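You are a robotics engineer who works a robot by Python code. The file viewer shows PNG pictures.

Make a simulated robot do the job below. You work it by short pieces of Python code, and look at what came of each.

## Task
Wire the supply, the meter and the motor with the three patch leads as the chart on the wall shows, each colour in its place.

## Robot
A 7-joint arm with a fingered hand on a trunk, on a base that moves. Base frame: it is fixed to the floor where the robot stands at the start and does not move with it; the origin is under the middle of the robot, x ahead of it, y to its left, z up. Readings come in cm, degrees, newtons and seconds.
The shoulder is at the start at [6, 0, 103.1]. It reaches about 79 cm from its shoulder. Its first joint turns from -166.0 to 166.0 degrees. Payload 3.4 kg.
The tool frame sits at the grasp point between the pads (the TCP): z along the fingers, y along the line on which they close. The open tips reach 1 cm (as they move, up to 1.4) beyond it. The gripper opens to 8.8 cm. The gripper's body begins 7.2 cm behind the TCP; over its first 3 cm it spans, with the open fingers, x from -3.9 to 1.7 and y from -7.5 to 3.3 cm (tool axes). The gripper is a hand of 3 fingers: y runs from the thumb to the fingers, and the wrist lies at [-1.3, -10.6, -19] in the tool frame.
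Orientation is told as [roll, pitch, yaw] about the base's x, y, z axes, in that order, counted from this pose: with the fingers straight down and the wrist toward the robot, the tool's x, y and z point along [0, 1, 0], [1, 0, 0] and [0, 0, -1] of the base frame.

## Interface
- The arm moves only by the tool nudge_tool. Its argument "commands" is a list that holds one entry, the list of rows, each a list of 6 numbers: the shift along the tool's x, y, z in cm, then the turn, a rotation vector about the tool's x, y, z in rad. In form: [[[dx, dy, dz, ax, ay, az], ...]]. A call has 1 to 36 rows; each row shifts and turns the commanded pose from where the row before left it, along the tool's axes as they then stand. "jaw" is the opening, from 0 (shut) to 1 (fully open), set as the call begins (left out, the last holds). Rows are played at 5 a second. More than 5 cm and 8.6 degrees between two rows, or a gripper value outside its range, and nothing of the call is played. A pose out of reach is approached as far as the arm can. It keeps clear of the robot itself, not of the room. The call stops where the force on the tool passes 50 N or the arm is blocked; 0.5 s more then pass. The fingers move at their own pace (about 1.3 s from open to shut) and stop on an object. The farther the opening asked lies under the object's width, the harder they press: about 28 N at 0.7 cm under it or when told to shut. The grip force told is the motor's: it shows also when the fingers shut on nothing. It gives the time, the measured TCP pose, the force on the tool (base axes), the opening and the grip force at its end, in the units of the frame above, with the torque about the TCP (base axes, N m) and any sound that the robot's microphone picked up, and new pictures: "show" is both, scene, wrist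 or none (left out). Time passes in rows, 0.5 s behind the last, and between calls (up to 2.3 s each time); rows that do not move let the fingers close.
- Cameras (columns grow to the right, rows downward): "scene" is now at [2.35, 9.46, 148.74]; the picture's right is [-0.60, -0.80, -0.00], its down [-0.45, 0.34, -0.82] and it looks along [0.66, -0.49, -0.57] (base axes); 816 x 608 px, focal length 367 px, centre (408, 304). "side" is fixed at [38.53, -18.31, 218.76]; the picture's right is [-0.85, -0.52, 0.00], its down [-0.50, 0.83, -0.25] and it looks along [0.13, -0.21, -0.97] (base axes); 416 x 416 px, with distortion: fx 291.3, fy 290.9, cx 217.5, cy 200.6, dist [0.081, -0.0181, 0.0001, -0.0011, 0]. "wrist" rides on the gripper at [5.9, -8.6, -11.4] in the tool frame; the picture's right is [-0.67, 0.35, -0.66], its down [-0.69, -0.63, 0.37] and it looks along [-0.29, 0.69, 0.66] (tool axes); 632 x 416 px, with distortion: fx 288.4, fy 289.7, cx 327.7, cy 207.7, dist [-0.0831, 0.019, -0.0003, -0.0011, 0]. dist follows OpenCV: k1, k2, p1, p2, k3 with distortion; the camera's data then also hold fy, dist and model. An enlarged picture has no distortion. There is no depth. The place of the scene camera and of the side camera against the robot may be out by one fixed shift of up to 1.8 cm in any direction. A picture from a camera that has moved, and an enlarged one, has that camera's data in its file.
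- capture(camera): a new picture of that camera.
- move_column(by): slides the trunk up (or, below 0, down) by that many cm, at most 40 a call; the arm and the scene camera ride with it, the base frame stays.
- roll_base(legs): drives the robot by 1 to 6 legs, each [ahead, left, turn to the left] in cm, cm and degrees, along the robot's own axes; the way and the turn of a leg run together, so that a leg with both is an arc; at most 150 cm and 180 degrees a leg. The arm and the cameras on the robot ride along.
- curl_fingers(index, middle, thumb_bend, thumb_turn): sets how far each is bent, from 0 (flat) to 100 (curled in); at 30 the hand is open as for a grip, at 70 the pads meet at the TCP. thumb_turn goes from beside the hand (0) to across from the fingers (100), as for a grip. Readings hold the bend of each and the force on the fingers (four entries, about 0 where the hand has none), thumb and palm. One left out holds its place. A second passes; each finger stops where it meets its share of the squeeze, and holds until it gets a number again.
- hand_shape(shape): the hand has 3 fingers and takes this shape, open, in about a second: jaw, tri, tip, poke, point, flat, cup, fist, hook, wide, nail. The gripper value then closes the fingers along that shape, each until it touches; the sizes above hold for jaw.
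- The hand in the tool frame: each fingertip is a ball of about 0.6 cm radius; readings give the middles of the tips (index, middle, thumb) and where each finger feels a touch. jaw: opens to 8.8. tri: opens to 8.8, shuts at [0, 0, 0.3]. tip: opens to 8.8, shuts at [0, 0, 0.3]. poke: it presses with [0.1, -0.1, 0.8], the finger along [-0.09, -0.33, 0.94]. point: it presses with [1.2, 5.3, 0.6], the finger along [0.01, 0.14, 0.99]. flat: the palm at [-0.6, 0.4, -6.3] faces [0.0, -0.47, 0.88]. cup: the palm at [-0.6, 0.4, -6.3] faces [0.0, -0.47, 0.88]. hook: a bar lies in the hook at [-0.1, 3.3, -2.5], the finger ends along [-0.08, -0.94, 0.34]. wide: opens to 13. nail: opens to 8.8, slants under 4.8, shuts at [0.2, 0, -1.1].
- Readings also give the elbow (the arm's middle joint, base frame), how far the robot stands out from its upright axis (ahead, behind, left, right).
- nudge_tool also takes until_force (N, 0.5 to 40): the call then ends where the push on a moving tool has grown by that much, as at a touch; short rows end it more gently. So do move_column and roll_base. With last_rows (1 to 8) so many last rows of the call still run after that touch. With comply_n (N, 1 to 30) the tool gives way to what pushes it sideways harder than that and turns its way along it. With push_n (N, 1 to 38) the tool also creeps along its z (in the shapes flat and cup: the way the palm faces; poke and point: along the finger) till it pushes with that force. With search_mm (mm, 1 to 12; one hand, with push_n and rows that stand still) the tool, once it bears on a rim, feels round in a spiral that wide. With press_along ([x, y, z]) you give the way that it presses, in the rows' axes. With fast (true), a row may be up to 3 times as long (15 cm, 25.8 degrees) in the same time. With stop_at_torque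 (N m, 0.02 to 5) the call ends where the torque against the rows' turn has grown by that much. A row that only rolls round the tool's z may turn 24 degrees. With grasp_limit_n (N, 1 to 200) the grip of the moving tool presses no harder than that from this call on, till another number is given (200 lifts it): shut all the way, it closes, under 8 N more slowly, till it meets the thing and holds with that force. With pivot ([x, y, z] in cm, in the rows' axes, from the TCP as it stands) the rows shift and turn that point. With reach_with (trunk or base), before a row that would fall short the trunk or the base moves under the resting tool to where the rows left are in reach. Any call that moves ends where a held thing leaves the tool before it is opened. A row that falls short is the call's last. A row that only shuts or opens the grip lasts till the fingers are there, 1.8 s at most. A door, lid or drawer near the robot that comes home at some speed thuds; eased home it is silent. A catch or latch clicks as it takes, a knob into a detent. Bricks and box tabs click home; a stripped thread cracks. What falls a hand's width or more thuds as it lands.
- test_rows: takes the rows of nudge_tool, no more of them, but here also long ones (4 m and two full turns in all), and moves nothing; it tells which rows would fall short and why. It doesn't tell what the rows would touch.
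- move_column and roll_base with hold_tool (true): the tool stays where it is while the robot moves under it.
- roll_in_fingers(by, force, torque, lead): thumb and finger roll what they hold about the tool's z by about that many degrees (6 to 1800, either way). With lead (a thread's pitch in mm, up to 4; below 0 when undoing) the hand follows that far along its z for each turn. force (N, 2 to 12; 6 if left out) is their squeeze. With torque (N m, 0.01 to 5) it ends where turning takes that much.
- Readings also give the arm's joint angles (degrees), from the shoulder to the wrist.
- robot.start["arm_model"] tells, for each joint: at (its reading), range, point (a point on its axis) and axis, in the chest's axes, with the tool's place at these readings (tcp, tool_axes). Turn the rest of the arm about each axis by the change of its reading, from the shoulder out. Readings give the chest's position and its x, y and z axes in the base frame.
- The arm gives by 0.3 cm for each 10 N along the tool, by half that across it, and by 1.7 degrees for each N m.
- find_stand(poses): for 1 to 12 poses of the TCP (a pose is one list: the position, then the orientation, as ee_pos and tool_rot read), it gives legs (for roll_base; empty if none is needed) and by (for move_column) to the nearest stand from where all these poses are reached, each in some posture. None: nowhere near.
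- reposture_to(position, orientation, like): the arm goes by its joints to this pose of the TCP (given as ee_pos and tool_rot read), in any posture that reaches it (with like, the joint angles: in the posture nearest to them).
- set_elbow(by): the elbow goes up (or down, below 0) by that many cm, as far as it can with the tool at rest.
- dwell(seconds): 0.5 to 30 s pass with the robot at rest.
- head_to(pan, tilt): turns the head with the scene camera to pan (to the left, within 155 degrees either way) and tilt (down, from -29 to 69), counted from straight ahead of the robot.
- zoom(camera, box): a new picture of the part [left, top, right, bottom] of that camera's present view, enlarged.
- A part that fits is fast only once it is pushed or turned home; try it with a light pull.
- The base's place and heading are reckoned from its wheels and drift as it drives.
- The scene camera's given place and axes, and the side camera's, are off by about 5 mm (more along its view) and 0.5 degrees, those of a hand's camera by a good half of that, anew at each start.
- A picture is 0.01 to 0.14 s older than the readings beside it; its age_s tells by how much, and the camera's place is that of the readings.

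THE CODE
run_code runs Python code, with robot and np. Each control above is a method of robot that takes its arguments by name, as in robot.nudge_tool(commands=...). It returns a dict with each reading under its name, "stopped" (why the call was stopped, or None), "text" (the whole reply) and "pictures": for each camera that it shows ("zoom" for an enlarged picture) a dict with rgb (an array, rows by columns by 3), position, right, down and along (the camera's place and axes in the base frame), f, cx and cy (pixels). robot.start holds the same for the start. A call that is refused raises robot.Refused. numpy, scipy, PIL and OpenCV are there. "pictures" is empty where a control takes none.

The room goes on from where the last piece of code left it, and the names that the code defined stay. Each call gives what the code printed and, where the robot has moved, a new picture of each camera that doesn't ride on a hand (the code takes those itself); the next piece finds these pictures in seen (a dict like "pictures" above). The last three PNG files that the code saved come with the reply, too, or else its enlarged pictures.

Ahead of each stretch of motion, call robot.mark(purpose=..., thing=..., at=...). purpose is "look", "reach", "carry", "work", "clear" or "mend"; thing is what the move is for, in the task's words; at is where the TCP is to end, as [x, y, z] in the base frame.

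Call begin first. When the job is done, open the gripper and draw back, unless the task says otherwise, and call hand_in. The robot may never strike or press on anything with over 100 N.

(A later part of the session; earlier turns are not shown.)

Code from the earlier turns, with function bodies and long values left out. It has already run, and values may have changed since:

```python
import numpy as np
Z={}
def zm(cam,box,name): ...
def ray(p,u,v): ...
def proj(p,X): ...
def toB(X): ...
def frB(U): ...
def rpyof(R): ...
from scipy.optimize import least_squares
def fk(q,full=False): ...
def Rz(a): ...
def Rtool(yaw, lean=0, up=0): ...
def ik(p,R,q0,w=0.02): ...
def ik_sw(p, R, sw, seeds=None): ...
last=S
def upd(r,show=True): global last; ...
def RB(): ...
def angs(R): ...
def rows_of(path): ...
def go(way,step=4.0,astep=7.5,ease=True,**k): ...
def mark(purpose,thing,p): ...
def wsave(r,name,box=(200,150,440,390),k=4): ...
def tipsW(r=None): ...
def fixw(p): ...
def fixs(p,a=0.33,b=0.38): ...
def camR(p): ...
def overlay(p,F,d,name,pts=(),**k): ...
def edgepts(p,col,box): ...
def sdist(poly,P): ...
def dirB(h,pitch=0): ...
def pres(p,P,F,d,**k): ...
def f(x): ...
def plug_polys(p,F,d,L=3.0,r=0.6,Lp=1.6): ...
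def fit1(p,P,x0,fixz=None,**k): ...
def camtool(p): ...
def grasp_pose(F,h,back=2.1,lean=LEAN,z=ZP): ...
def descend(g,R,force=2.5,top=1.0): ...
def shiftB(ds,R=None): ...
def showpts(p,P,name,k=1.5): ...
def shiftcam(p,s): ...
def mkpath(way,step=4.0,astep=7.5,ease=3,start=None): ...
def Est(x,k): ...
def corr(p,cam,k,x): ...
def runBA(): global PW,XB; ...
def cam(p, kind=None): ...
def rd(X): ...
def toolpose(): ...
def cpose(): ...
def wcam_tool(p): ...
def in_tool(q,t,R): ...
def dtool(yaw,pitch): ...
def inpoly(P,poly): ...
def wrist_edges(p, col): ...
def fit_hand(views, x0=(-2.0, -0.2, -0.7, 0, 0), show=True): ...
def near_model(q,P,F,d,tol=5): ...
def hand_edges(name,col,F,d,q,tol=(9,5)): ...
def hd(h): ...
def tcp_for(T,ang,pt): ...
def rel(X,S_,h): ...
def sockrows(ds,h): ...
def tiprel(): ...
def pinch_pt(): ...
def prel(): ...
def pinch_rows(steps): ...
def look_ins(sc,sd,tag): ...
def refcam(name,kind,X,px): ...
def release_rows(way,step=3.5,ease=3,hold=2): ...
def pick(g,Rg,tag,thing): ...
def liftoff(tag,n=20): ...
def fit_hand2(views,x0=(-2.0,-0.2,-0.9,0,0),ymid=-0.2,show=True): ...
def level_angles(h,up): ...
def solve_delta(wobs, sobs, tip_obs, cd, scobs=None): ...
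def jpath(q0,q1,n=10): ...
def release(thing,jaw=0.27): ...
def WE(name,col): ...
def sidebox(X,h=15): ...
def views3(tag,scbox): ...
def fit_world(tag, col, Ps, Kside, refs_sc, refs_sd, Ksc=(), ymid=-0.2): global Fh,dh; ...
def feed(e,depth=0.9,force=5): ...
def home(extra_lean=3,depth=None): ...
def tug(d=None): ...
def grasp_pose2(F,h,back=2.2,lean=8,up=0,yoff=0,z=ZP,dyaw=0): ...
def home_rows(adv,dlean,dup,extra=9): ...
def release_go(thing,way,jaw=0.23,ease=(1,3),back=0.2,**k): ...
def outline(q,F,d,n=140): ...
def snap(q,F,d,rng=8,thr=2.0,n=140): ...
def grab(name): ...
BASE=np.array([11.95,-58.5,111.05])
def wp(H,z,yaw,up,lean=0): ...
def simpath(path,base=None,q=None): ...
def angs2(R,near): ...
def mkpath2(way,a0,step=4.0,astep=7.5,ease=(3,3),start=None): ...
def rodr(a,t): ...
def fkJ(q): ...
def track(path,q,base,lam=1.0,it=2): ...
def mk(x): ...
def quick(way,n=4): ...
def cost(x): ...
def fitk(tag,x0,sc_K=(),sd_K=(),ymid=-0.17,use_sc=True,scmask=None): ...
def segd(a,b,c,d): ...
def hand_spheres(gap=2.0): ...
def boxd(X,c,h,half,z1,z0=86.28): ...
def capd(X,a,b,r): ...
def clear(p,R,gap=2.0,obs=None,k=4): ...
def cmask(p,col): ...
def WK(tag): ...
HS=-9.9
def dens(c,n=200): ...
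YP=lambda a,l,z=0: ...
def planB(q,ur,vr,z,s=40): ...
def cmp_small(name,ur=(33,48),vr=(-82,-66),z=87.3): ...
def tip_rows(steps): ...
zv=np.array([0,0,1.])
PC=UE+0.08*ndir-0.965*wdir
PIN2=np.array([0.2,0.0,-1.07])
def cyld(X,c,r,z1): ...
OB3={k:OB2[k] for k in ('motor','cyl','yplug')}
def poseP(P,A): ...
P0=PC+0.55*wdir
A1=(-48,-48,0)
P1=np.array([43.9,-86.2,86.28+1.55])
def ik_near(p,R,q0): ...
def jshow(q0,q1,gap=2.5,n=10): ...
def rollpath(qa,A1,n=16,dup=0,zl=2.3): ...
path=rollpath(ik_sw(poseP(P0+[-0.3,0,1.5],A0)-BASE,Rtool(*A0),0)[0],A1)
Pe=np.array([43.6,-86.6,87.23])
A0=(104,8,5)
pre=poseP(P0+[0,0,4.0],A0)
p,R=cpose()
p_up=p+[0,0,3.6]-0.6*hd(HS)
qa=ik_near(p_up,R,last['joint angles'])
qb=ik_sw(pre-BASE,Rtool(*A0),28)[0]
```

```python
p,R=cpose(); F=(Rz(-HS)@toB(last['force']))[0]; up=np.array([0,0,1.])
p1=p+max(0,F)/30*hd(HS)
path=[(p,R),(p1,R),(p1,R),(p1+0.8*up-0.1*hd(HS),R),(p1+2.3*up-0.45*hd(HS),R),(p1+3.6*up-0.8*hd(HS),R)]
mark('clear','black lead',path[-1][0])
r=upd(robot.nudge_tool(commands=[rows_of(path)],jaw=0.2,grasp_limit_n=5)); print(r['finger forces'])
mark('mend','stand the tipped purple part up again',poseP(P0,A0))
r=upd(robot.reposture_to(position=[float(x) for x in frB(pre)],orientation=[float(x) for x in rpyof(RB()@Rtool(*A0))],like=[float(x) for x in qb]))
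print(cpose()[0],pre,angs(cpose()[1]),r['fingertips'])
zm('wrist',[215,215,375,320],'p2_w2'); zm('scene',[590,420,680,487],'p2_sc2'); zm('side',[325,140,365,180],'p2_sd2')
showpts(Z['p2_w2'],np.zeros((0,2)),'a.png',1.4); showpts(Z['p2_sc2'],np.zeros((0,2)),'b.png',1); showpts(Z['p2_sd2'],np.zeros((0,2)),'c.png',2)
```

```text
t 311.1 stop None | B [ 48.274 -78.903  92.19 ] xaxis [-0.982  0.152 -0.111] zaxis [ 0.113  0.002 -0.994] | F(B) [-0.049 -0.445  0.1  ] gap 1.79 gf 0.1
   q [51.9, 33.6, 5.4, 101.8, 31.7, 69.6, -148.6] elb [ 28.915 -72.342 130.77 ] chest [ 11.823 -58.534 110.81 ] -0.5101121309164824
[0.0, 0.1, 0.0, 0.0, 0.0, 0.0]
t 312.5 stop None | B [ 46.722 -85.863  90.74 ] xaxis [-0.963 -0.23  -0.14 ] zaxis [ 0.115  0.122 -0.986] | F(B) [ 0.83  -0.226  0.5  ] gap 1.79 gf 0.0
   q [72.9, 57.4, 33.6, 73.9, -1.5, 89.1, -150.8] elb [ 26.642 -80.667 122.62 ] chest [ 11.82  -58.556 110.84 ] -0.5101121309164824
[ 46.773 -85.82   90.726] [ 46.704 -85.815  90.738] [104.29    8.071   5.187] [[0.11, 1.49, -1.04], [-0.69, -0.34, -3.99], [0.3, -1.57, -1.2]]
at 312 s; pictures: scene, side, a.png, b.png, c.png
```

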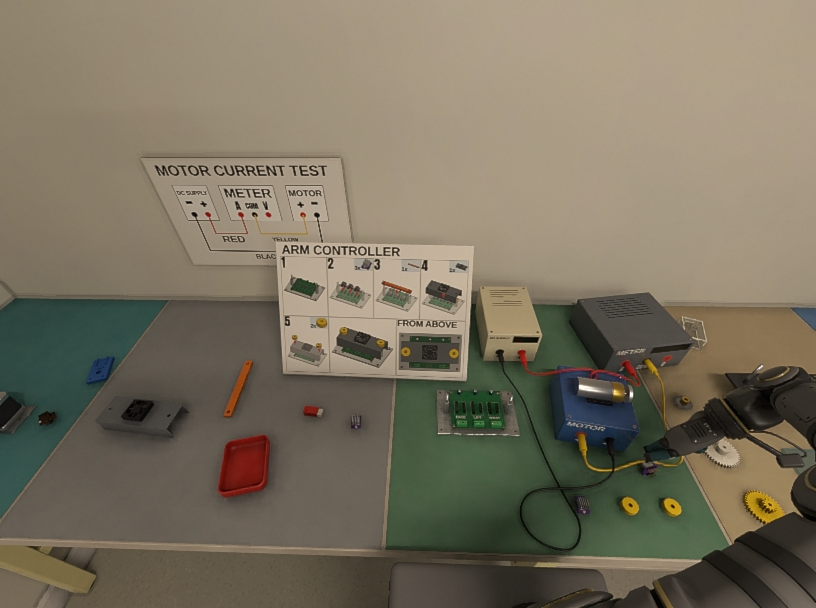

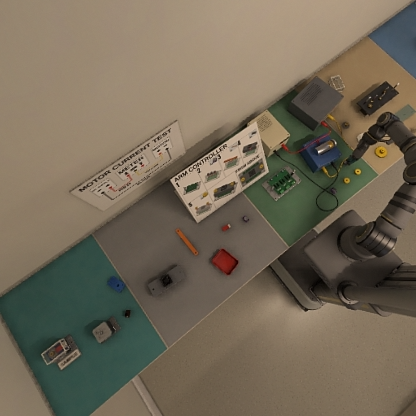

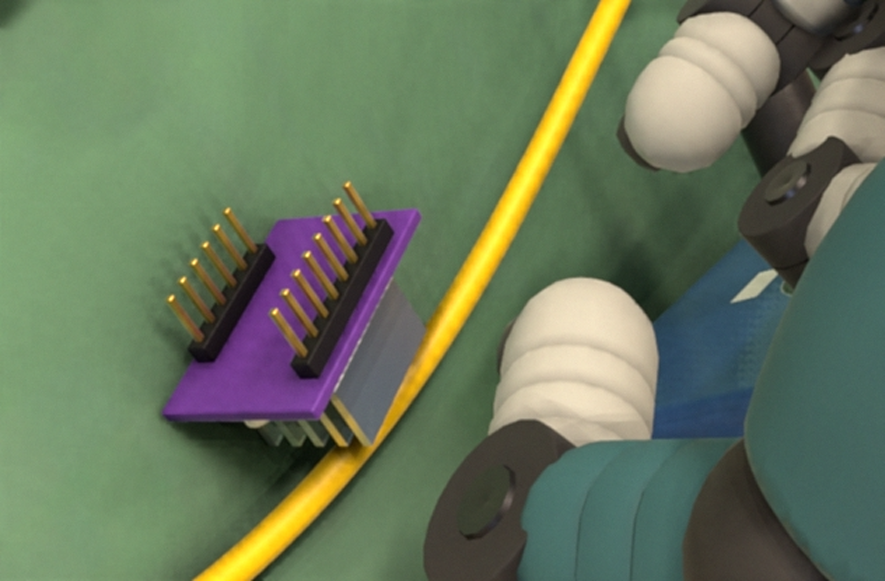

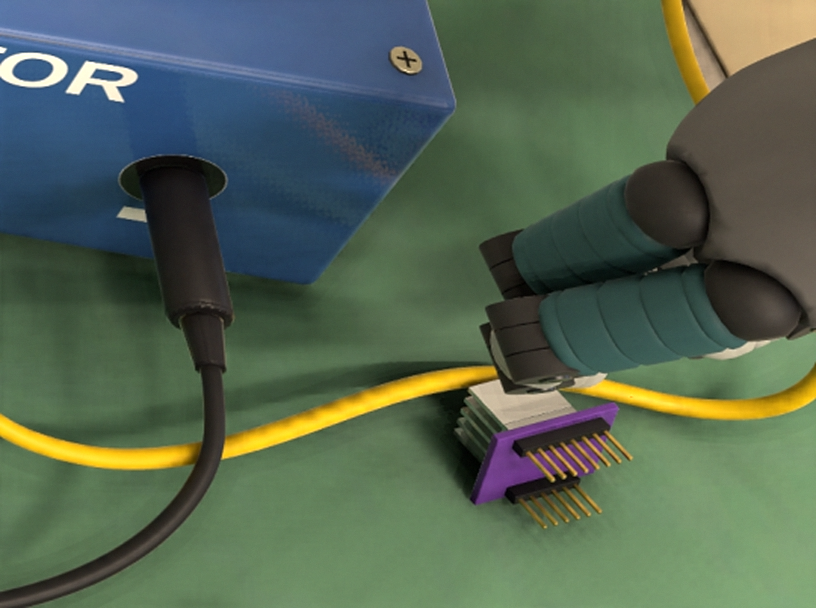

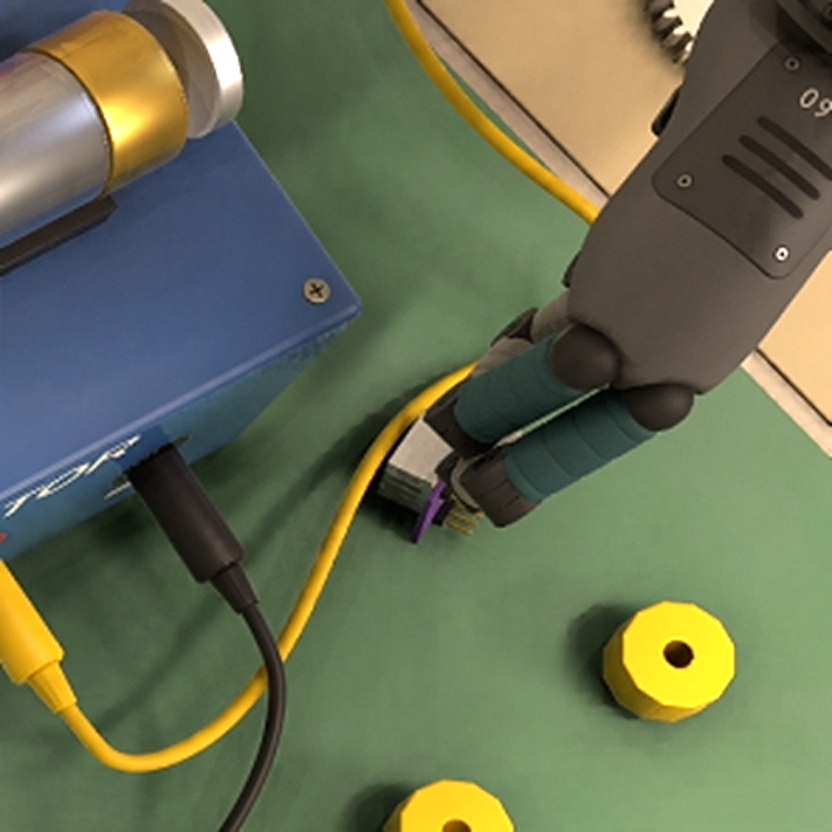

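```python
def partR(h,phi):
    H=hd(h); p=np.radians(phi); return np.c_[hd(h+90),-np.cos(p)*H+np.sin(p)*zv,np.sin(p)*H+np.cos(p)*zv]   # columns: L (to the left end), w, n
def mp(x):
    a,b,t,pn,pw,l1,hl0,hl1,hw,hn=x[5:15]
    return dict(ULu=(a,b,-t),URu=(-a,b,-t),LLu=(a,-b,-t),LRu=(-a,-b,-t),ULt=(a,b,t),URt=(-a,b,t),U1=(l1,pw,pn),U8=(l1-7*0.254,pw,pn),L1=(l1-x[15],-pw,pn),L6=(l1-x[15]-5*0.254,-pw,pn),hUL=(hl0,hw,hn),hUR=(hl1,hw,hn))
V=[(cam('p2_w2','wrist'),1.2,0.02,{k:np.array(v)/1.4 for k,v in dict(ULu=(415,210),URu=(317,415),LRu=(165,414),LLu=(277,220),URt=(320,421),U1=(348,185),U8=(274,312),L1=(227,211),L6=(171,299),hUR=(370,446),hUL=(427,329)).items()}),
   (cam('p2_w','wrist'),1.5,0.1,dict(ULu=(247,177),ULt=(255,178),LLu=(135,172),U1=(151,221),L1=(54,240),L6=(6,381),hUL=(301,241),hUR=(268,406))),
   (cam('small_sc15','scene'),1.5,0.12,dict(ULu=(293,277),ULt=(290,268),URu=(448,238),URt=(445,231),LLu=(267,358),U1=(363,328),U8=(464,301),L1=(354,389),L6=(425,369),hUL=(256,211),hUR=(342,188)))]
x0=np.r_[PC,14,104.5,1.35,0.97,0.06,-0.95,0.7,0.85,0.8,-0.8,0.7,1.1,0.03,np.zeros(9)]
def f(x):
    R=partR(x[3],x[4]); M=mp(x); out=[(x[5:16]-x0[5:16])/0.1,[(x[:3]+R@np.array([0,-x[6],x[7]]))[2]/0.06-86.28/0.06]]
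    for i,(q,s,so,K) in enumerate(V):
        o=x[16+3*i:19+3*i]; out.append(o/so)
        for k,px in K.items(): out.append((proj(q,frB(x[:3]+o+R@np.array(M[k])))-px)/s)
    return np.concatenate(out)
s=least_squares(f,x0,loss='soft_l1'); XP=s.x; print(XP[:5].round(2),XP[5:16].round(3),XP[16:].round(2),s.cost)
PC=XP[:3]; RP=partR(XP[3],XP[4]); print(RP.round(3))
```

```text
[ 46.32 -86.01  87.28  14.74 104.18] [ 1.379  0.972  0.055 -0.961  0.754  0.899  0.806 -0.789  0.666  1.265  0.25 ] [ 0.    0.    0.   -0.01 -0.07  0.13 -0.1  -0.06 -0.02] 18.906186301462064
[[-0.254  0.237  0.938]
 [ 0.967  0.062  0.247]
 [ 0.     0.97  -0.245]]
at 312 s; pictures: none, as the robot has not moved
```

```python
PIN2=np.array([0.19,-0.04,-1.08])
A0=(104.7,8,5); P0=PC+0.48*RP[:,1]; g=poseP(P0,A0); p,R=cpose(); print(g,p)
path=[(p,R)]+[(g+[0,0,dz],Rtool(*A0)) for dz in (3.5,2.8,2.0,1.3,0.7,0.3,0)]
mark('mend','stand the tipped purple part up again',g)
r=upd(robot.nudge_tool(commands=[rows_of(path)],jaw=0.395,grasp_limit_n=5,until_force=3)); print(r['fingertips'],r['finger_gap'],r['finger forces'],r.get('touch'))
p,R=cpose(); print('tips in the part frame',[(RP.T@(p+R@np.array(x)-PC)).round(2) for x in (r['fingertips'][0],r['fingertips'][2])])
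zm('wrist',[255,205,385,335],'p2_w3'); zm('scene',[620,440,680,485],'p2_sc3'); zm('side',[335,148,360,173],'p2_sd3')
showpts(Z['p2_w3'],np.zeros((0,2)),'a.png',1.4); showpts(Z['p2_sc3'],np.zeros((0,2)),'b.png',1); showpts(Z['p2_sd3'],np.zeros((0,2)),'c.png',2)
```

```text
[ 46.728 -85.765  86.708] [ 46.773 -85.82   90.726]
t 315.4 stop None | B [ 46.727 -85.819  86.82 ] xaxis [-0.962 -0.233 -0.14 ] zaxis [ 0.116  0.115 -0.987] | F(B) [-1.032 -0.382  1.   ] gap 3.45 gf 0.0
   q [71.8, 61.9, 31.9, 73.4, -3.1, 84.8, -152.1] elb [ 27.521 -81.515 120.45 ] chest [ 11.824 -58.566 110.83 ] -0.5101121309164824
[[0.12, 2.26, -1.13], [-0.65, -0.28, -4.04], [0.06, -2.42, -1.12]] 3.45 [0.0, 0.0, 0.0, 0.1, 0.0, 0.0] None
tips in the part frame [array([ 2.22,  0.77, -0.  ]), array([-2.44,  0.4 ,  0.12])]
at 315 s; pictures: scene, side, a.png, b.png, c.png
```

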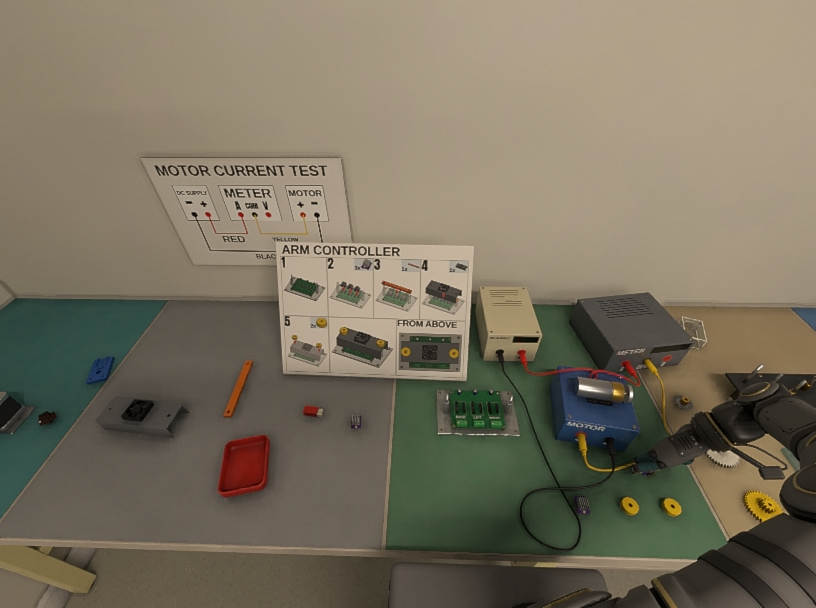

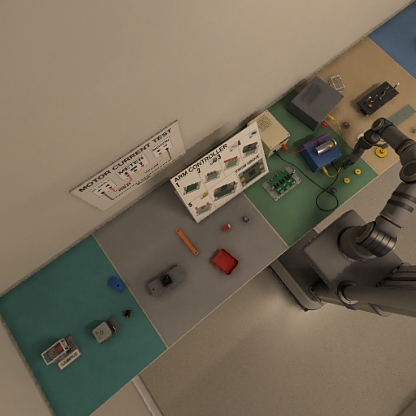

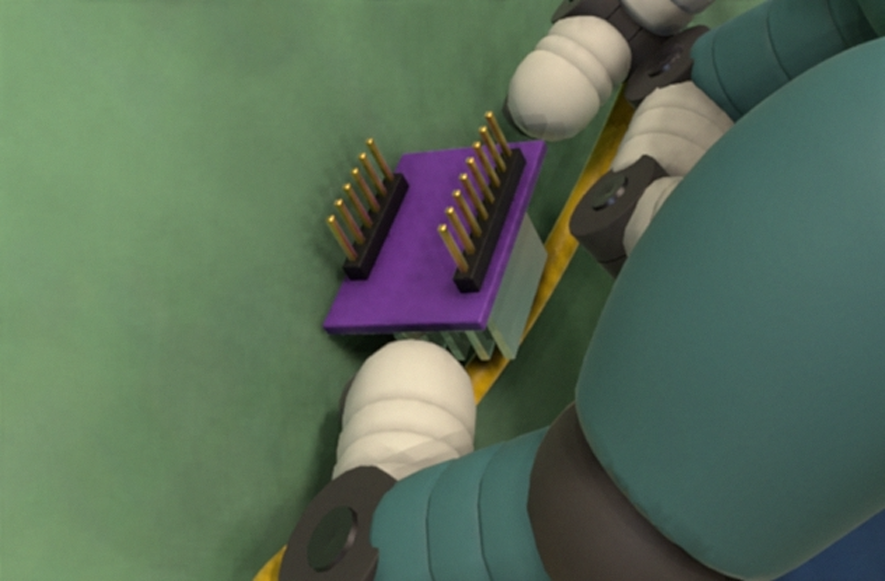

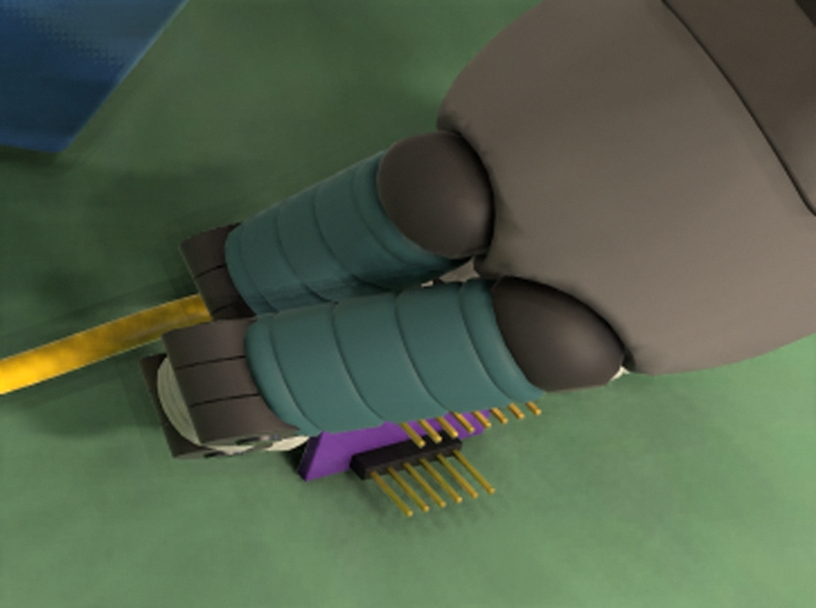

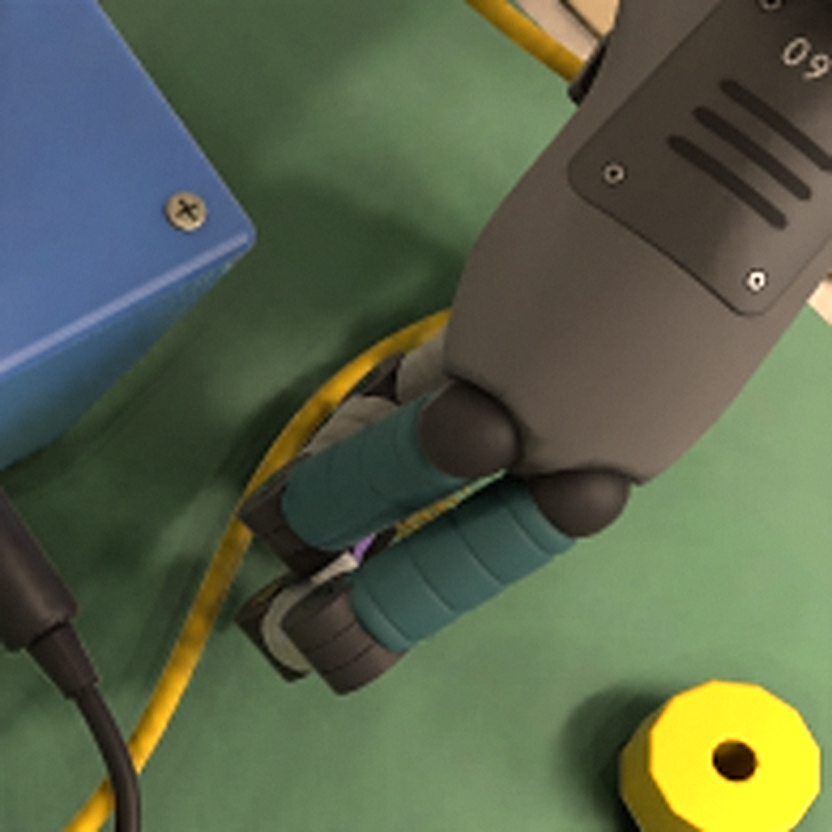

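```python
qw=wcam_tool(Z['p2_w3']); t,Rt,_=toolpose(); p,R=cpose()
K={k:np.array(v)/1.4 for k,v in dict(ULu=(540,142),URu=(481,325),LRu=(324,326),LLu=(403,155),U1=(489,115),U8=(443,228),L1=(369,142),L6=(331,219),hUR=(514,358),hUL=(547,256)).items()}
q=cam('p2_w3','wrist'); M=mp(XP)
def f(x):
    Rr=partR(x[3],x[4]); return np.concatenate([(proj(q,frB(x[:3]+Rr@np.array(M[k])))-px)/1.2 for k,px in K.items()]+[(x-XP[:5])/np.array([.15,.15,.1,3,1])])
s=least_squares(f,XP[:5],loss='soft_l1'); print(s.x.round(2),XP[:5].round(2),s.cost); PC2=s.x[:3]; RP2=partR(s.x[3],s.x[4])
for nm,px,y in (('index',(556,93),2.28),('thumb',(407,408),-2.38)):
    o,d=ray(qw,px[0]/1.4,px[1]/1.4); X=o+d*(y-o[1])/d[1]; print(nm,X.round(2),'part frame',(RP2.T@(p+R@X-PC2)).round(2))
for x in (last['fingertips'][0],last['fingertips'][2]): print((RP2.T@(p+R@np.array(x)-PC2)).round(2))
for nm,qq,px in (('DIP open',qw,(607/1.4,203/1.4)),('PIP open',qw,(668/1.4,63/1.4)),('DIP shut',wcam_tool(Z['w69z3']),(527,152)),('PIP shut',wcam_tool(Z['w69z3']),(530,15))):
    o,d=ray(qq,*px); print(nm,[(o+d*(x-o[0])/d[0]).round(2) for x in (-0.15,-0.35)])
```

```text
[ 46.32 -86.08  87.21  14.87 104.24] [ 46.32 -86.01  87.28  14.74 104.18] 4.623689594389985
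index [ 0.15  2.28 -1.3 ] part frame [ 2.3   0.99 -0.08]
thumb [ 0.15 -2.38 -1.17] part frame [-2.34  0.48  0.01]
[2.29 0.84 0.01]
[-2.38  0.47  0.12]
DIP open [array([-0.15,  0.13, -2.74]), array([-0.35,  0.41, -2.46])]
PIP open [array([-0.15,  2.33, -2.9 ]), array([-0.35,  2.68, -2.62])]
DIP shut [array([-0.15, -0.12, -3.37]), array([-0.35,  0.15, -3.11])]
PIP shut [array([-0.15,  2.01, -2.68]), array([-0.35,  2.35, -2.4 ])]
at 315 s; pictures: none, as the robot has not moved
```

```python
p,R=cpose(); a=angs(R); P=p+R@PIN2; print(a)
path=[(p,R)]
for k in (0.5,1.0):
    A=(a[0],a[1],a[2]-4.3*k); path.append((poseP(P-0.2*k*RP2[:,1],A),Rtool(*A)))
r=upd(robot.nudge_tool(commands=[rows_of(path)],until_force=3))
p,R=cpose(); print([(RP2.T@(p+R@np.array(x)-PC2)).round(2) for x in (r['fingertips'][0],r['fingertips'][2])])
r=upd(robot.nudge_tool(commands=[[[0]*6]*3],jaw=0.0,grasp_limit_n=5)); print(r['fingertips'],r['finger_gap'],r['finger forces'],r.get('touch'),r['bend'])
p,R=cpose(); print([(RP2.T@(p+R@np.array(x)-PC2)).round(2) for x in (r['fingertips'][0],r['fingertips'][2])])
zm('wrist',[255,205,385,335],'p2_w4'); showpts(Z['p2_w4'],np.zeros((0,2)),'a.png',1.4)
```

```text
[104.296   8.017   4.743]
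t 316.3 stop None | B [ 46.533 -85.784  86.64 ] xaxis [-0.96  -0.244 -0.141] zaxis [ 0.135  0.042 -0.99 ] | F(B) [0.563 0.208 0.4  ] gap 3.45 gf 0.1
   q [72.6, 58.5, 32.0, 78.6, -4.1, 79.2, -152.4] elb [ 26.643 -80.987 121.84 ] chest [ 11.82  -58.556 110.83 ] -0.5101121309164824
[array([ 2.4 ,  0.49, -0.07]), array([-2.28,  0.47, -0.04])]
t 317.8 stop None | B [ 46.511 -85.782  86.66 ] xaxis [-0.959 -0.243 -0.143] zaxis [ 0.136  0.044 -0.99 ] | F(B) [ 0.899 -0.414  0.1  ] gap 2.35 gf 5.2
   q [72.6, 58.5, 32.0, 78.7, -4.1, 79.3, -152.4] elb [ 26.759 -81.04  122.26 ] chest [ 11.82  -58.556 110.83 ] -0.5101121309164824
[[0.19, 1.74, -1.02], [-0.66, -0.32, -4.56], [0.18, -1.93, -1.17]] 2.35 [4.9, 0.0, 0.1, 0.0, 5.0, 0.0] [[0.24, 1.43, -1.04], None, [0.21, -1.37, -1.17]] [71.0, 98.0, 50.0, 100.0]
[array([ 1.89,  0.38, -0.12]), array([-1.78,  0.49, -0.19])]
at 318 s; pictures: scene, side, p2_w4.png, a.png
```

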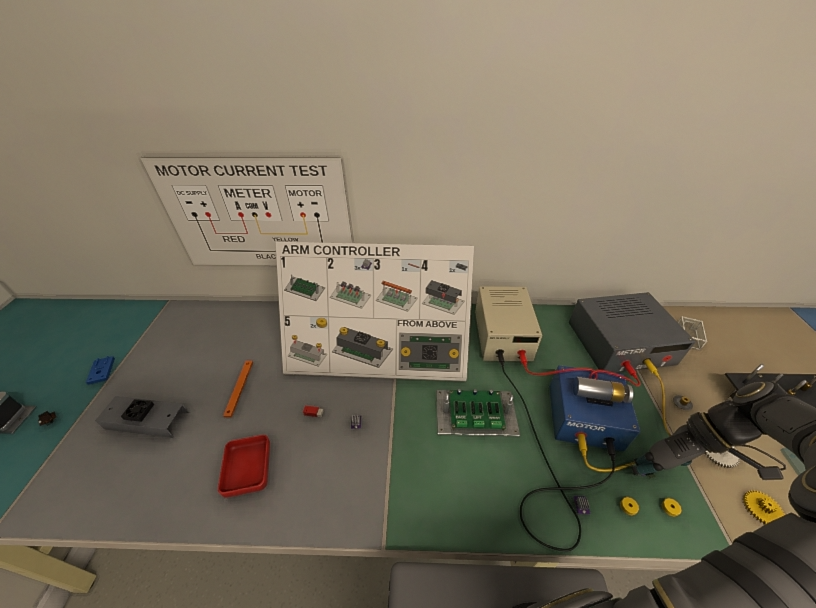

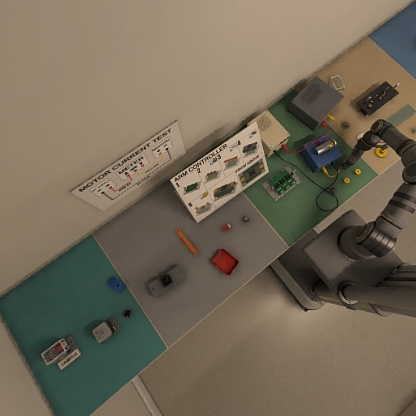

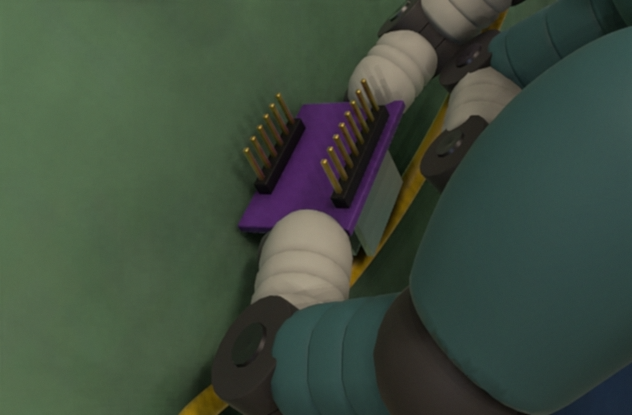

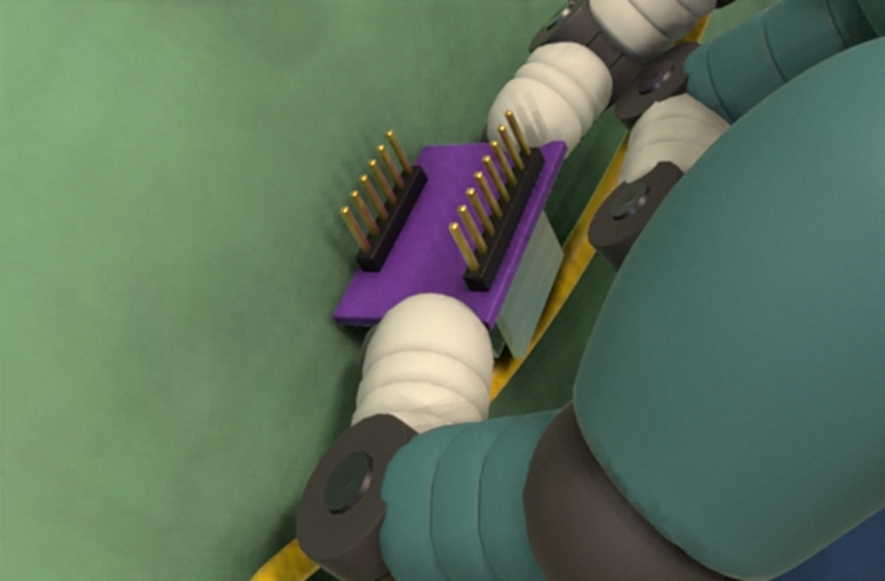

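```python
def roll_arc(w0,n0,phi0,phi1,n):
    out=[]; x=0
    def relp(phi,pv): 
        a=np.radians(phi); w,nn=w0-pv[0],n0-pv[1]; return np.array([w*np.cos(a)-nn*np.sin(a),w*np.sin(a)+nn*np.cos(a)])
    pv1=(-0.97,-0.055); pv2=(-0.75,-0.96); pt=76.3
    def pos(phi): return relp(phi,pv1) if phi>=pt else relp(pt,pv1)*[1,0]+relp(phi,pv2)-relp(pt,pv2)*[1,0]
    return [pos(f)-pos(phi0) for f in np.linspace(phi0,phi1,n+1)[1:]]
arc=roll_arc(0.44,-0.08,104.2,0,13); print(np.round(arc,2).tolist())
p,R=cpose(); a=angs(R); P=p+R@PIN2; Hd=hd(14.8)
path=[(p,R),(p-[0,0,0.04],R)]
for i,(dx,dz) in enumerate(arc):
    A=(a[0],a[1]+6*(i+1)/13,a[2]); path.append((poseP(P-dx*Hd+[0,0,dz-0.04],A),Rtool(*A)))
path.append(path[-1])
mark('mend','stand the tipped purple part up again',path[-1][0])
r=upd(robot.nudge_tool(commands=[rows_of(path)],push_n=2)); print(r['fingertips'],r['finger_gap'],r['finger forces'],r.get('touch'),r.get('sound'))
p,R=cpose(); print('pinch',p+R@PIN2)
zm('wrist',[255,205,385,335],'p2_w5'); zm('scene',[615,445,685,497],'p2_sc5')
showpts(Z['p2_w5'],np.zeros((0,2)),'a.png',1.4); showpts(Z['p2_sc5'],np.zeros((0,2)),'b.png',1)
```

```text
[[0.19, 0.03], [0.39, 0.04], [0.59, 0.01], [0.78, 0.03], [0.98, 0.08], [1.19, 0.11], [1.39, 0.1], [1.6, 0.07], [1.79, 0.0], [1.98, -0.08], [2.15, -0.2], [2.31, -0.34], [2.44, -0.49]]
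t 321.0 stop stopped in row 14: the held thing left the tool; the commanded pose is now the measured one | B [ 44.642 -86.292  86.   ] xaxis [-0.946 -0.237 -0.222] zaxis [ 0.213  0.063 -0.975] | F(B) [-0.33  -0.549 -0.1  ] gap 1.31 gf 0.1
   q [78.3, 57.4, 33.0, 83.3, -3.2, 76.5, -158.5] elb [ 24.092 -81.44  122.54 ] chest [ 11.83  -58.553 110.83 ] -0.5101121309164824
[[0.24, 1.02, -1.13], [-0.71, -0.44, -4.01], [0.17, -1.37, -1.17]] 1.31 [0.0, 0.1, 0.1, 0.1, 0.0, 0.0] None None
pinch [ 44.264 -86.486  87.076]
at 321 s; pictures: scene, side, p2_sc5.png, a.png, b.png
```

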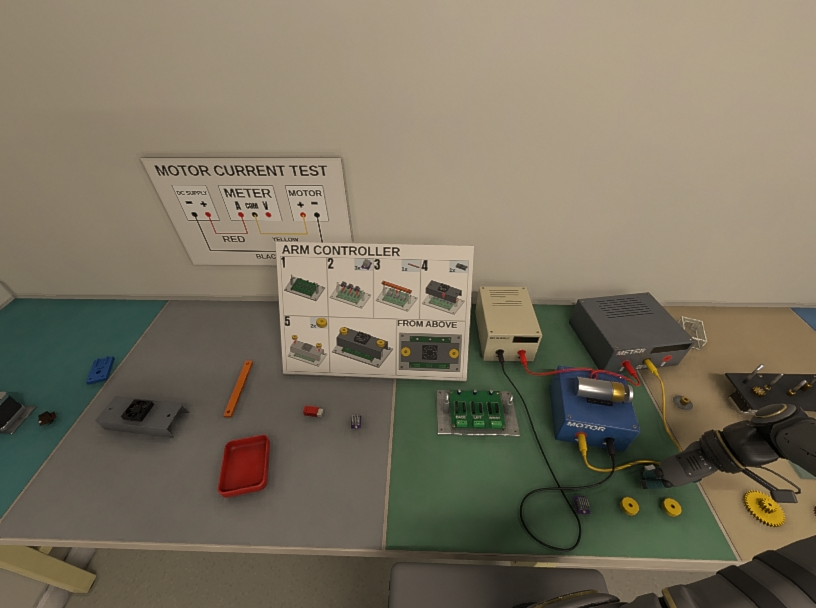

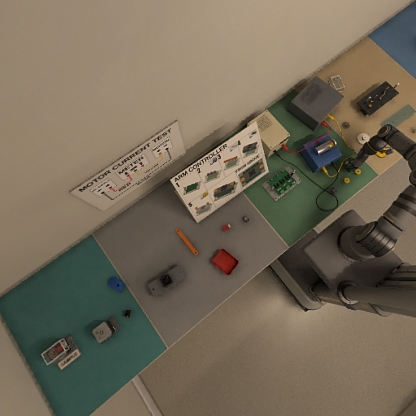

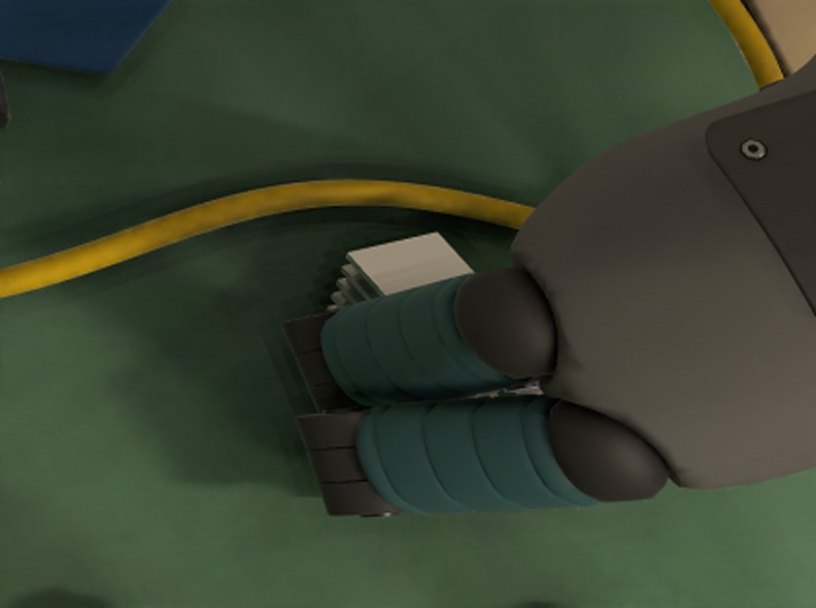

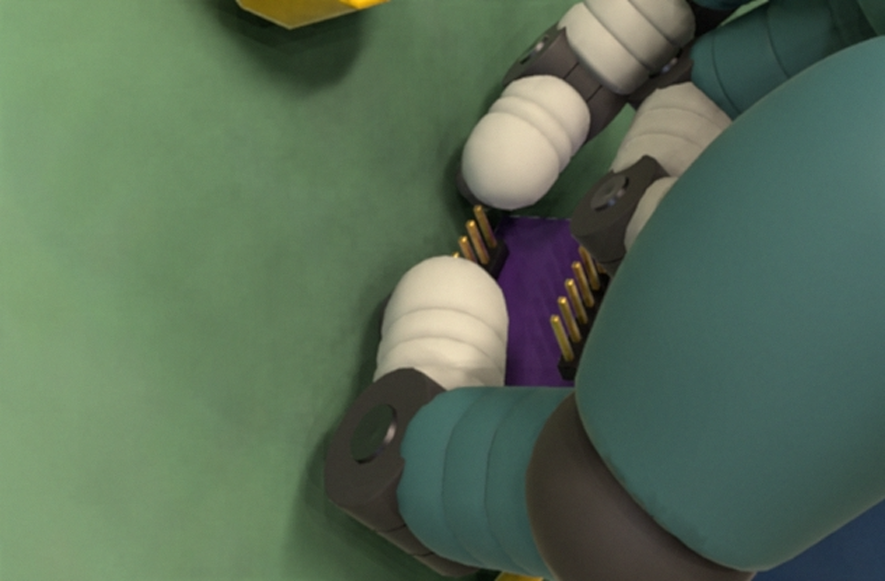

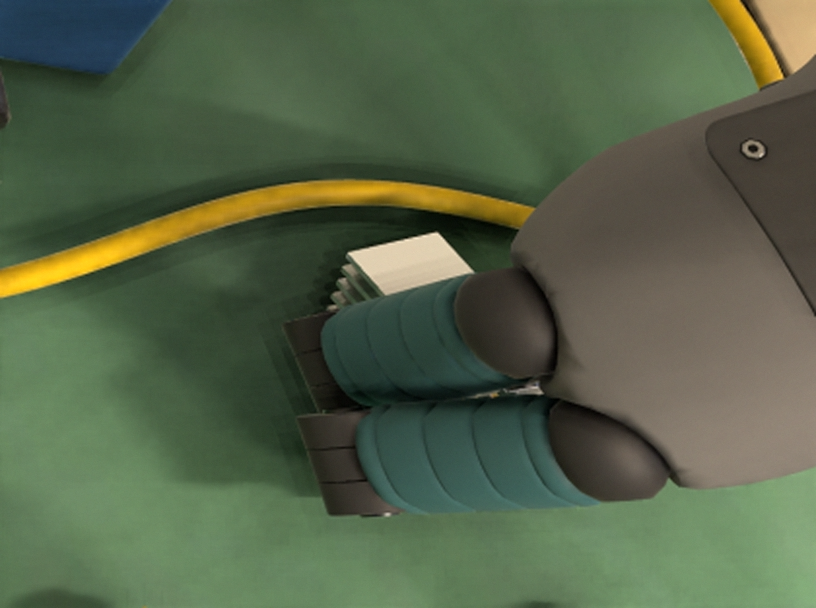

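```python
Z1=zm('wrist',[215,160,415,360],'w.png')
Z2=zm('scene',[600,430,700,505],'s.png')
Z3=zm('side',[315,130,375,190],'d.png')
```

```text
at 321 s; pictures: w.png.png, s.png.png, d.png.png
```

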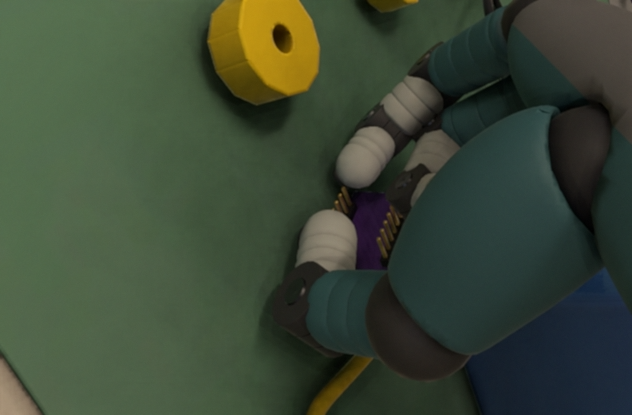

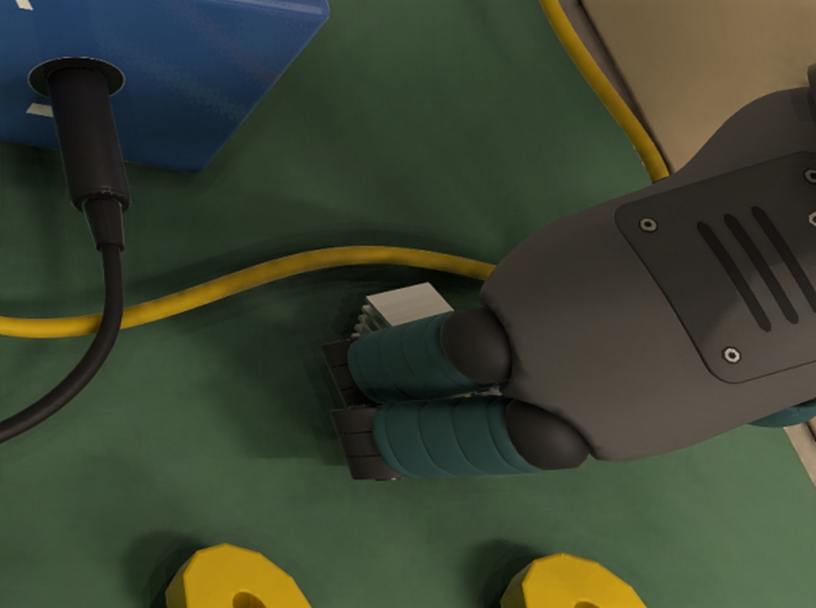

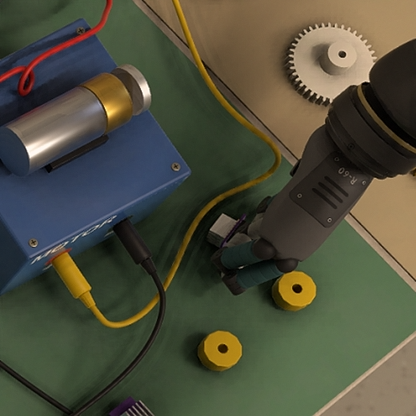

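```python
print(last['text'])
print(XP, mp(XP))
Z1=zm('wrist',[295,230,365,310],'pw1')
Z3=zm('side',[338,152,362,176],'pd1')
Z2=zm('scene',[632,455,680,491],'ps1')
```

```text
t: 321.0
ee_pos: [11.93, -96.42, 86.0]
tool_rot: [-12.8, -0.5, 83.9]
force: [-0.5, -0.4, -0.1]
wrist_torque: [0.03, 0.0, 0.0]
finger_gap: 1.31
grasp_force: 0.1
shape: nail
bend: [74.0, 93.0, 50.0, 100.0]
finger forces: [0.0, 0.1, 0.1, 0.1, 0.0, 0.0]
fingertips: [[0.24, 1.02, -1.13], [-0.71, -0.44, -4.01], [0.17, -1.37, -1.17]]
joint angles: [78.3, 57.4, 33.0, 83.3, -3.2, 76.5, -158.5]
elbow: [-5.66, -84.74, 122.54]
joints allow a turn about the tool's z of: [120.0, -60.0]
trunk travel left (down, up): [-58.2, 0.8]
robot x, y, heading: [-8.78, -59.26, -20.9]
stands out: [37.9, 27.6, 27.2, 44.6]
chest position: [-9.22, -59.02, 110.83]
chest axes: [[0.9348, -0.3553, 0.0003], [0.3553, 0.9348, 0.0002], [-0.0004, -0.0001, 1.0]]
head pan, tilt: [1.9, 42.1]
stopped in row 14: the held thing left the tool; the commanded pose is now the measured one
[ 46.32  -86.007  87.278  14.736 104.181   1.379   0.972   0.055  -0.961   0.754   0.899   0.806  -0.789   0.666   1.265   0.25    0.003   0.004   0.001  -0.013  -0.068
   0.133  -0.097  -0.062  -0.02 ] {'ULu': (np.float64(1.3788783626362442), np.float64(0.9723078919056125), np.float64(-0.05515686681740838)), 'URu': (np.float64(-1.3788783626362442), np.float64(0.9723078919056125), np.float64(-0.05515686681740838)), 'LLu': (np.float64(1.3788783626362442), np.float64(-0.9723078919056125), np.float64(-0.05515686681740838)), 'LRu': (np.float64(-1.3788783626362442), np.float64(-0.9723078919056125), np.float64(-0.05515686681740838)), 'ULt': (np.float64(1.3788783626362442), np.float64(0.9723078919056125), np.float64(0.05515686681740838)), 'URt': (np.float64(-1.3788783626362442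), np.float64(0.9723078919056125), np.float64(0.05515686681740838)), 'U1': (np.float64(0.8986045514594766), np.float64(0.7540460185875426), np.float64(-0.9613505392825137)), 'U8': (np.float64(-0.8793954485405234), np.float64(0.7540460185875426), np.float64(-0.9613505392825137)), 'L1': (np.float64(0.6489603991849562), np.float64(-0.7540460185875426), np.float64(-0.9613505392825137)), 'L6': (np.float64(-0.6210396008150438), np.float64(-0.7540460185875426), np.float64(-0.9613505392825137)), 'hUL': (np.float64(0.805940086210005), np.float64(0.6664476000219572), np.float64(1.2650904730191752)), 'hUR': (np.float64(-0.7888914042817999), np.float64(0.6664476000219572), np.float64(1.2650904730191752))}
at 321 s; pictures: pw1.png, pd1.png, ps1.png
```

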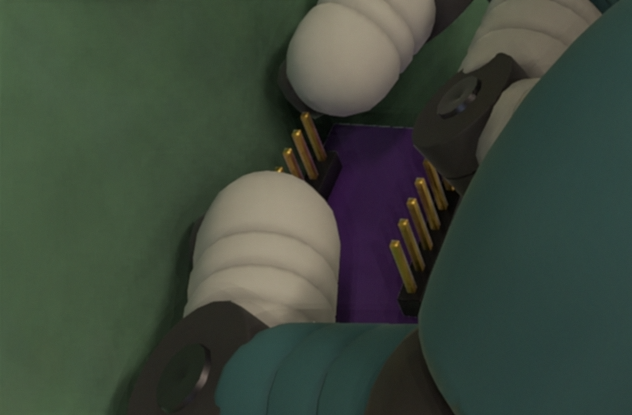

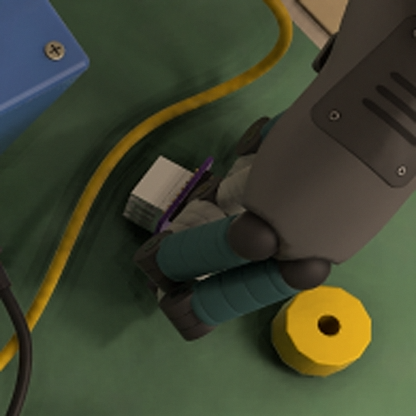

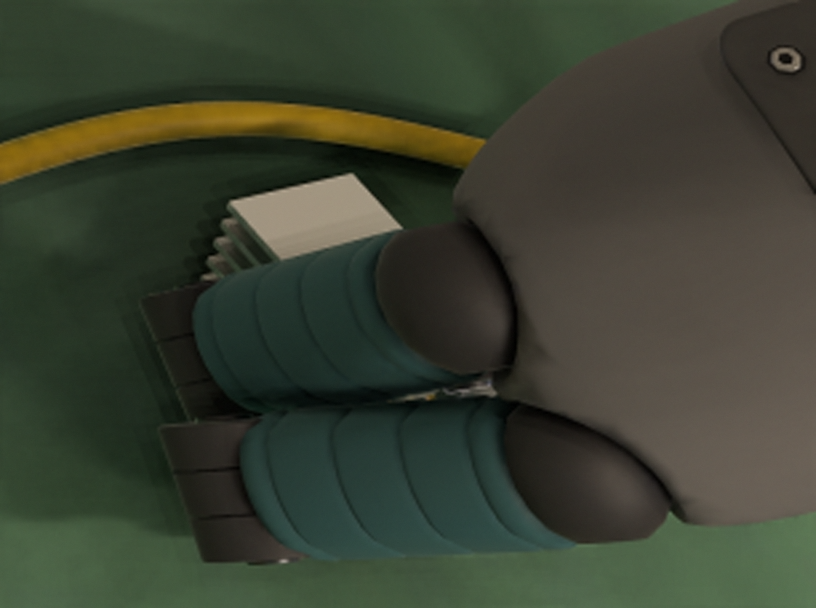

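```python
def fitpart(obs,x0,phi=None,w=None):
    M=mp(XP)
    def f(x):
        ph=x[4] if phi is None else phi
        R=partR(x[3],ph); r=[]
        for nm,kind,pts in obs:
            c=cam(nm,kind)
            for k,uv in pts.items():
                X=np.array(M[k] if isinstance(k,str) else k); Xw=frB(x[:3]+R@X)
                d=np.linalg.norm(Xw-c['position'])
                r+=list((proj(c,Xw)-uv)/c['f']*d*(w or {}).get(kind,1))
        r.append((x[4]-ph)*.01)
        return r
    s=least_squares(f,x0); return s.x,np.round(s.fun,2)
U=lambda i:(0.8986-0.254*(i-1),0.754,-0.961); Lp=lambda i:(0.649-0.254*(i-1),-0.754,-0.961)
ow=('pw1','wrist',{Lp(1):(305,116),Lp(2):(296,133),Lp(3):(287,152),Lp(4):(278,171),U(8):(394,243),U(7):(402,222),U(6):(411,202),U(5):(419,182),'LLu':(338,125)})
os_=('ps1','scene',{'hUL':(228,202),'hUR':(353,174)})
od=('pd1','side',{'hUL':(129,195),'hUR':(159,154),'URu':(213,158)})
x,r=fitpart([ow],[45.7,-86.2,87.25,14,104],phi=104); print(x,r)
x2,r=fitpart([ow,os_,od],[45.7,-86.2,87.25,14,104],phi=104,w={'scene':.3,'side':.3}); print(x2,r)
p,R=cpose()
for t in last['fingertips']:
    X=p+R@np.array(t); print(X, partR(x2[3],104).T@(X-x2[:3]))
```

```text
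[ 45.515 -86.309  87.288  12.445 104.   ] [ 0.01 -0.01  0.01  0.    0.01 -0.01  0.   -0.01 -0.    0.01  0.    0.01 -0.   -0.   -0.   -0.   -0.02  0.01  0.  ]
[ 45.522 -86.285  87.27   12.744 104.   ] [ 0.01 -0.01  0.01 -0.    0.01 -0.01  0.   -0.01 -0.    0.01  0.    0.01 -0.   -0.   -0.   -0.01 -0.03 -0.    0.   -0.02 -0.   -0.02  0.01 -0.03 -0.    0.   -0.01 -0.03
  0.  ]
[ 43.945 -85.474  87.123] [ 1.139 -0.472 -1.283]
[ 44.593 -86.842  90.129] [-0.338  2.524 -1.691]
[ 44.591 -87.776  87.157] [-1.249 -0.409 -1.173]
at 321 s; pictures: none, as the robot has not moved
```

```python
PC3=np.array([45.52,-86.29,87.27]); H3=12.7; RP3=partR(H3,104)
EDGE=PC3+RP3@np.array([0,0.972,-0.055]); print('edge',EDGE)
p,R=cpose(); a0=angs(R); print(p,a0)
A1=(102.7,10,12)
BALL=np.array([0.15,0.1,0.24])
tgt=EDGE-0.1*hd(H3)+[0,0,0.6+2.2]-Rtool(*A1)@BALL
way=[(p-0.55*hd(H3)+[0,0,0.2],a0),(p-0.85*hd(H3)+[0,0,1.6],a0),(p-0.6*hd(H3)+[0,0,3.6],(103,12,5)),(tgt,A1)]
path=mkpath(way,step=1.0,astep=4)
simpath(path)
for pp,RR in path:
    print([np.round(RP3.T@(pp+RR@np.array(t)-PC3),2) for t in last['fingertips']],clear(pp,RR,gap=1.3,obs=OB3,k=2))
print(robot.test_rows(commands=[rows_of(path)])['text'])
```

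```text
edge [ 45.697 -86.25   88.226]
[ 44.663 -86.335  86.065] [104.264  12.755   0.484]
[ 44.4 -86.4  86.1] [104.  13.   0.] [  79.   58.   33.   83.   -3.   77. -159.] 1.0 0.0 elb [ 24. -81. 123.] wr [ 44. -98. 105.]
[ 44.  -86.5  86.6] [104.  13.   0.] [  80.   57.   33.   84.   -3.   77. -159.] 1.0 0.0 elb [ 24. -81. 123.] wr [ 44. -98. 105.]
[ 43.8 -86.5  87.5] [104.  13.   0.] [  80.   55.   33.   84.   -3.   78. -159.] 1.0 0.0 elb [ 24. -81. 124.] wr [ 44. -98. 106.]
[ 43.9 -86.5  88.4] [104.  13.   1.] [  80.   55.   33.   84.   -2.   80. -159.] 2.0 0.0 elb [ 24. -81. 124.] wr [ 44. -98. 107.]
[ 44.  -86.5  89.3] [103.  12.   4.] [  80.   55.   34.   81.   -1.   83. -157.] 4.0 0.0 elb [ 24. -81. 123.] wr [ 44. -99. 107.]
[ 44.3 -86.4  90.1] [103.  12.   7.] [  79.   57.   34.   78.   -0.   88. -156.] 4.0 0.0 elb [ 24. -81. 123.] wr [ 45. -99. 108.]
[ 45.  -86.4  90.8] [103.  11.   9.] [  77.   59.   33.   73.    1.   92. -154.] 5.0 0.0 elb [ 25. -81. 122.] wr [  46. -100.  108.]
[ 45.5 -86.4  91.1] [103.  10.  11.] [  76.   61.   33.   70.    1.   95. -153.] 3.0 0.0 elb [ 26. -81. 121.] wr [  46. -101.  108.]
[ 45.7 -86.4  91.3] [103.  10.  12.] [  75.   62.   33.   68.    1.   96. -152.] 2.0 0.0 elb [ 26. -82. 121.] wr [  47. -101.  108.]
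[array([ 1.14, -0.47, -1.28]), array([-0.33,  2.53, -1.69]), array([-1.25, -0.41, -1.17])] [('index', 'bench', 0.12), ('thumb', 'bench', 0.16)]
[array([ 1.14, -0.48, -1.59]), array([-0.33,  2.52, -1.99]), array([-1.25, -0.42, -1.47])] [('index', 'bench', 0.18), ('thumb', 'bench', 0.23)]
[array([ 1.14, -0.16, -2.07]), array([-0.33,  2.84, -2.47]), array([-1.25, -0.1 , -1.95])] [('index', 'bench', 0.61), ('thumb', 'bench', 0.65)]
[array([ 1.14,  0.68, -2.44]), array([-0.33,  3.68, -2.84]), array([-1.25,  0.74, -2.32])] [('index', 'bench', 1.51), ('thumb', 'bench', 1.56)]
[array([ 1.13,  1.59, -2.63]), array([-0.39,  4.57, -3.03]), array([-1.26,  1.62, -2.52])] [('index', 'nut2', 2.09), ('index', 'bench', 2.45)]
[array([ 1.09,  2.56, -2.71]), array([-0.56,  5.46, -3.09]), array([-1.29,  2.47, -2.61])] [('index', 'nut2', 2.88), ('thumb', 'nut2', 3.22)]
[array([ 1.  ,  3.51, -2.61]), array([-0.79,  6.34, -2.95]), array([-1.38,  3.31, -2.49])] [('index', 'nut2', 3.8), ('thumb', 'nut2', 3.99)]
[array([ 0.83,  4.34, -2.14]), array([-1.1 ,  7.08, -2.42]), array([-1.54,  4.03, -2.  ])] [('index', 'ycable', 4.21), ('middle', 'motor', 4.33)]
[array([ 0.69,  4.82, -1.73]), array([-1.32,  7.5 , -1.97]), array([-1.66,  4.43, -1.57])] [('middle', 'motor', 3.8), ('index', 'ycable', 4.23)]
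[array([ 0.62,  5.04, -1.51]), array([-1.43,  7.7 , -1.72]), array([-1.73,  4.62, -1.34])] [('middle', 'motor', 3.52), ('index', 'ycable', 4.25)]
every row is in reach
fingertips at the last pose, as now bent (base frame): [[12.6, -96.0, 92.4], [12.7, -98.1, 95.1], [12.3, -98.4, 92.0]]
at 321 s; pictures: scene, side
```

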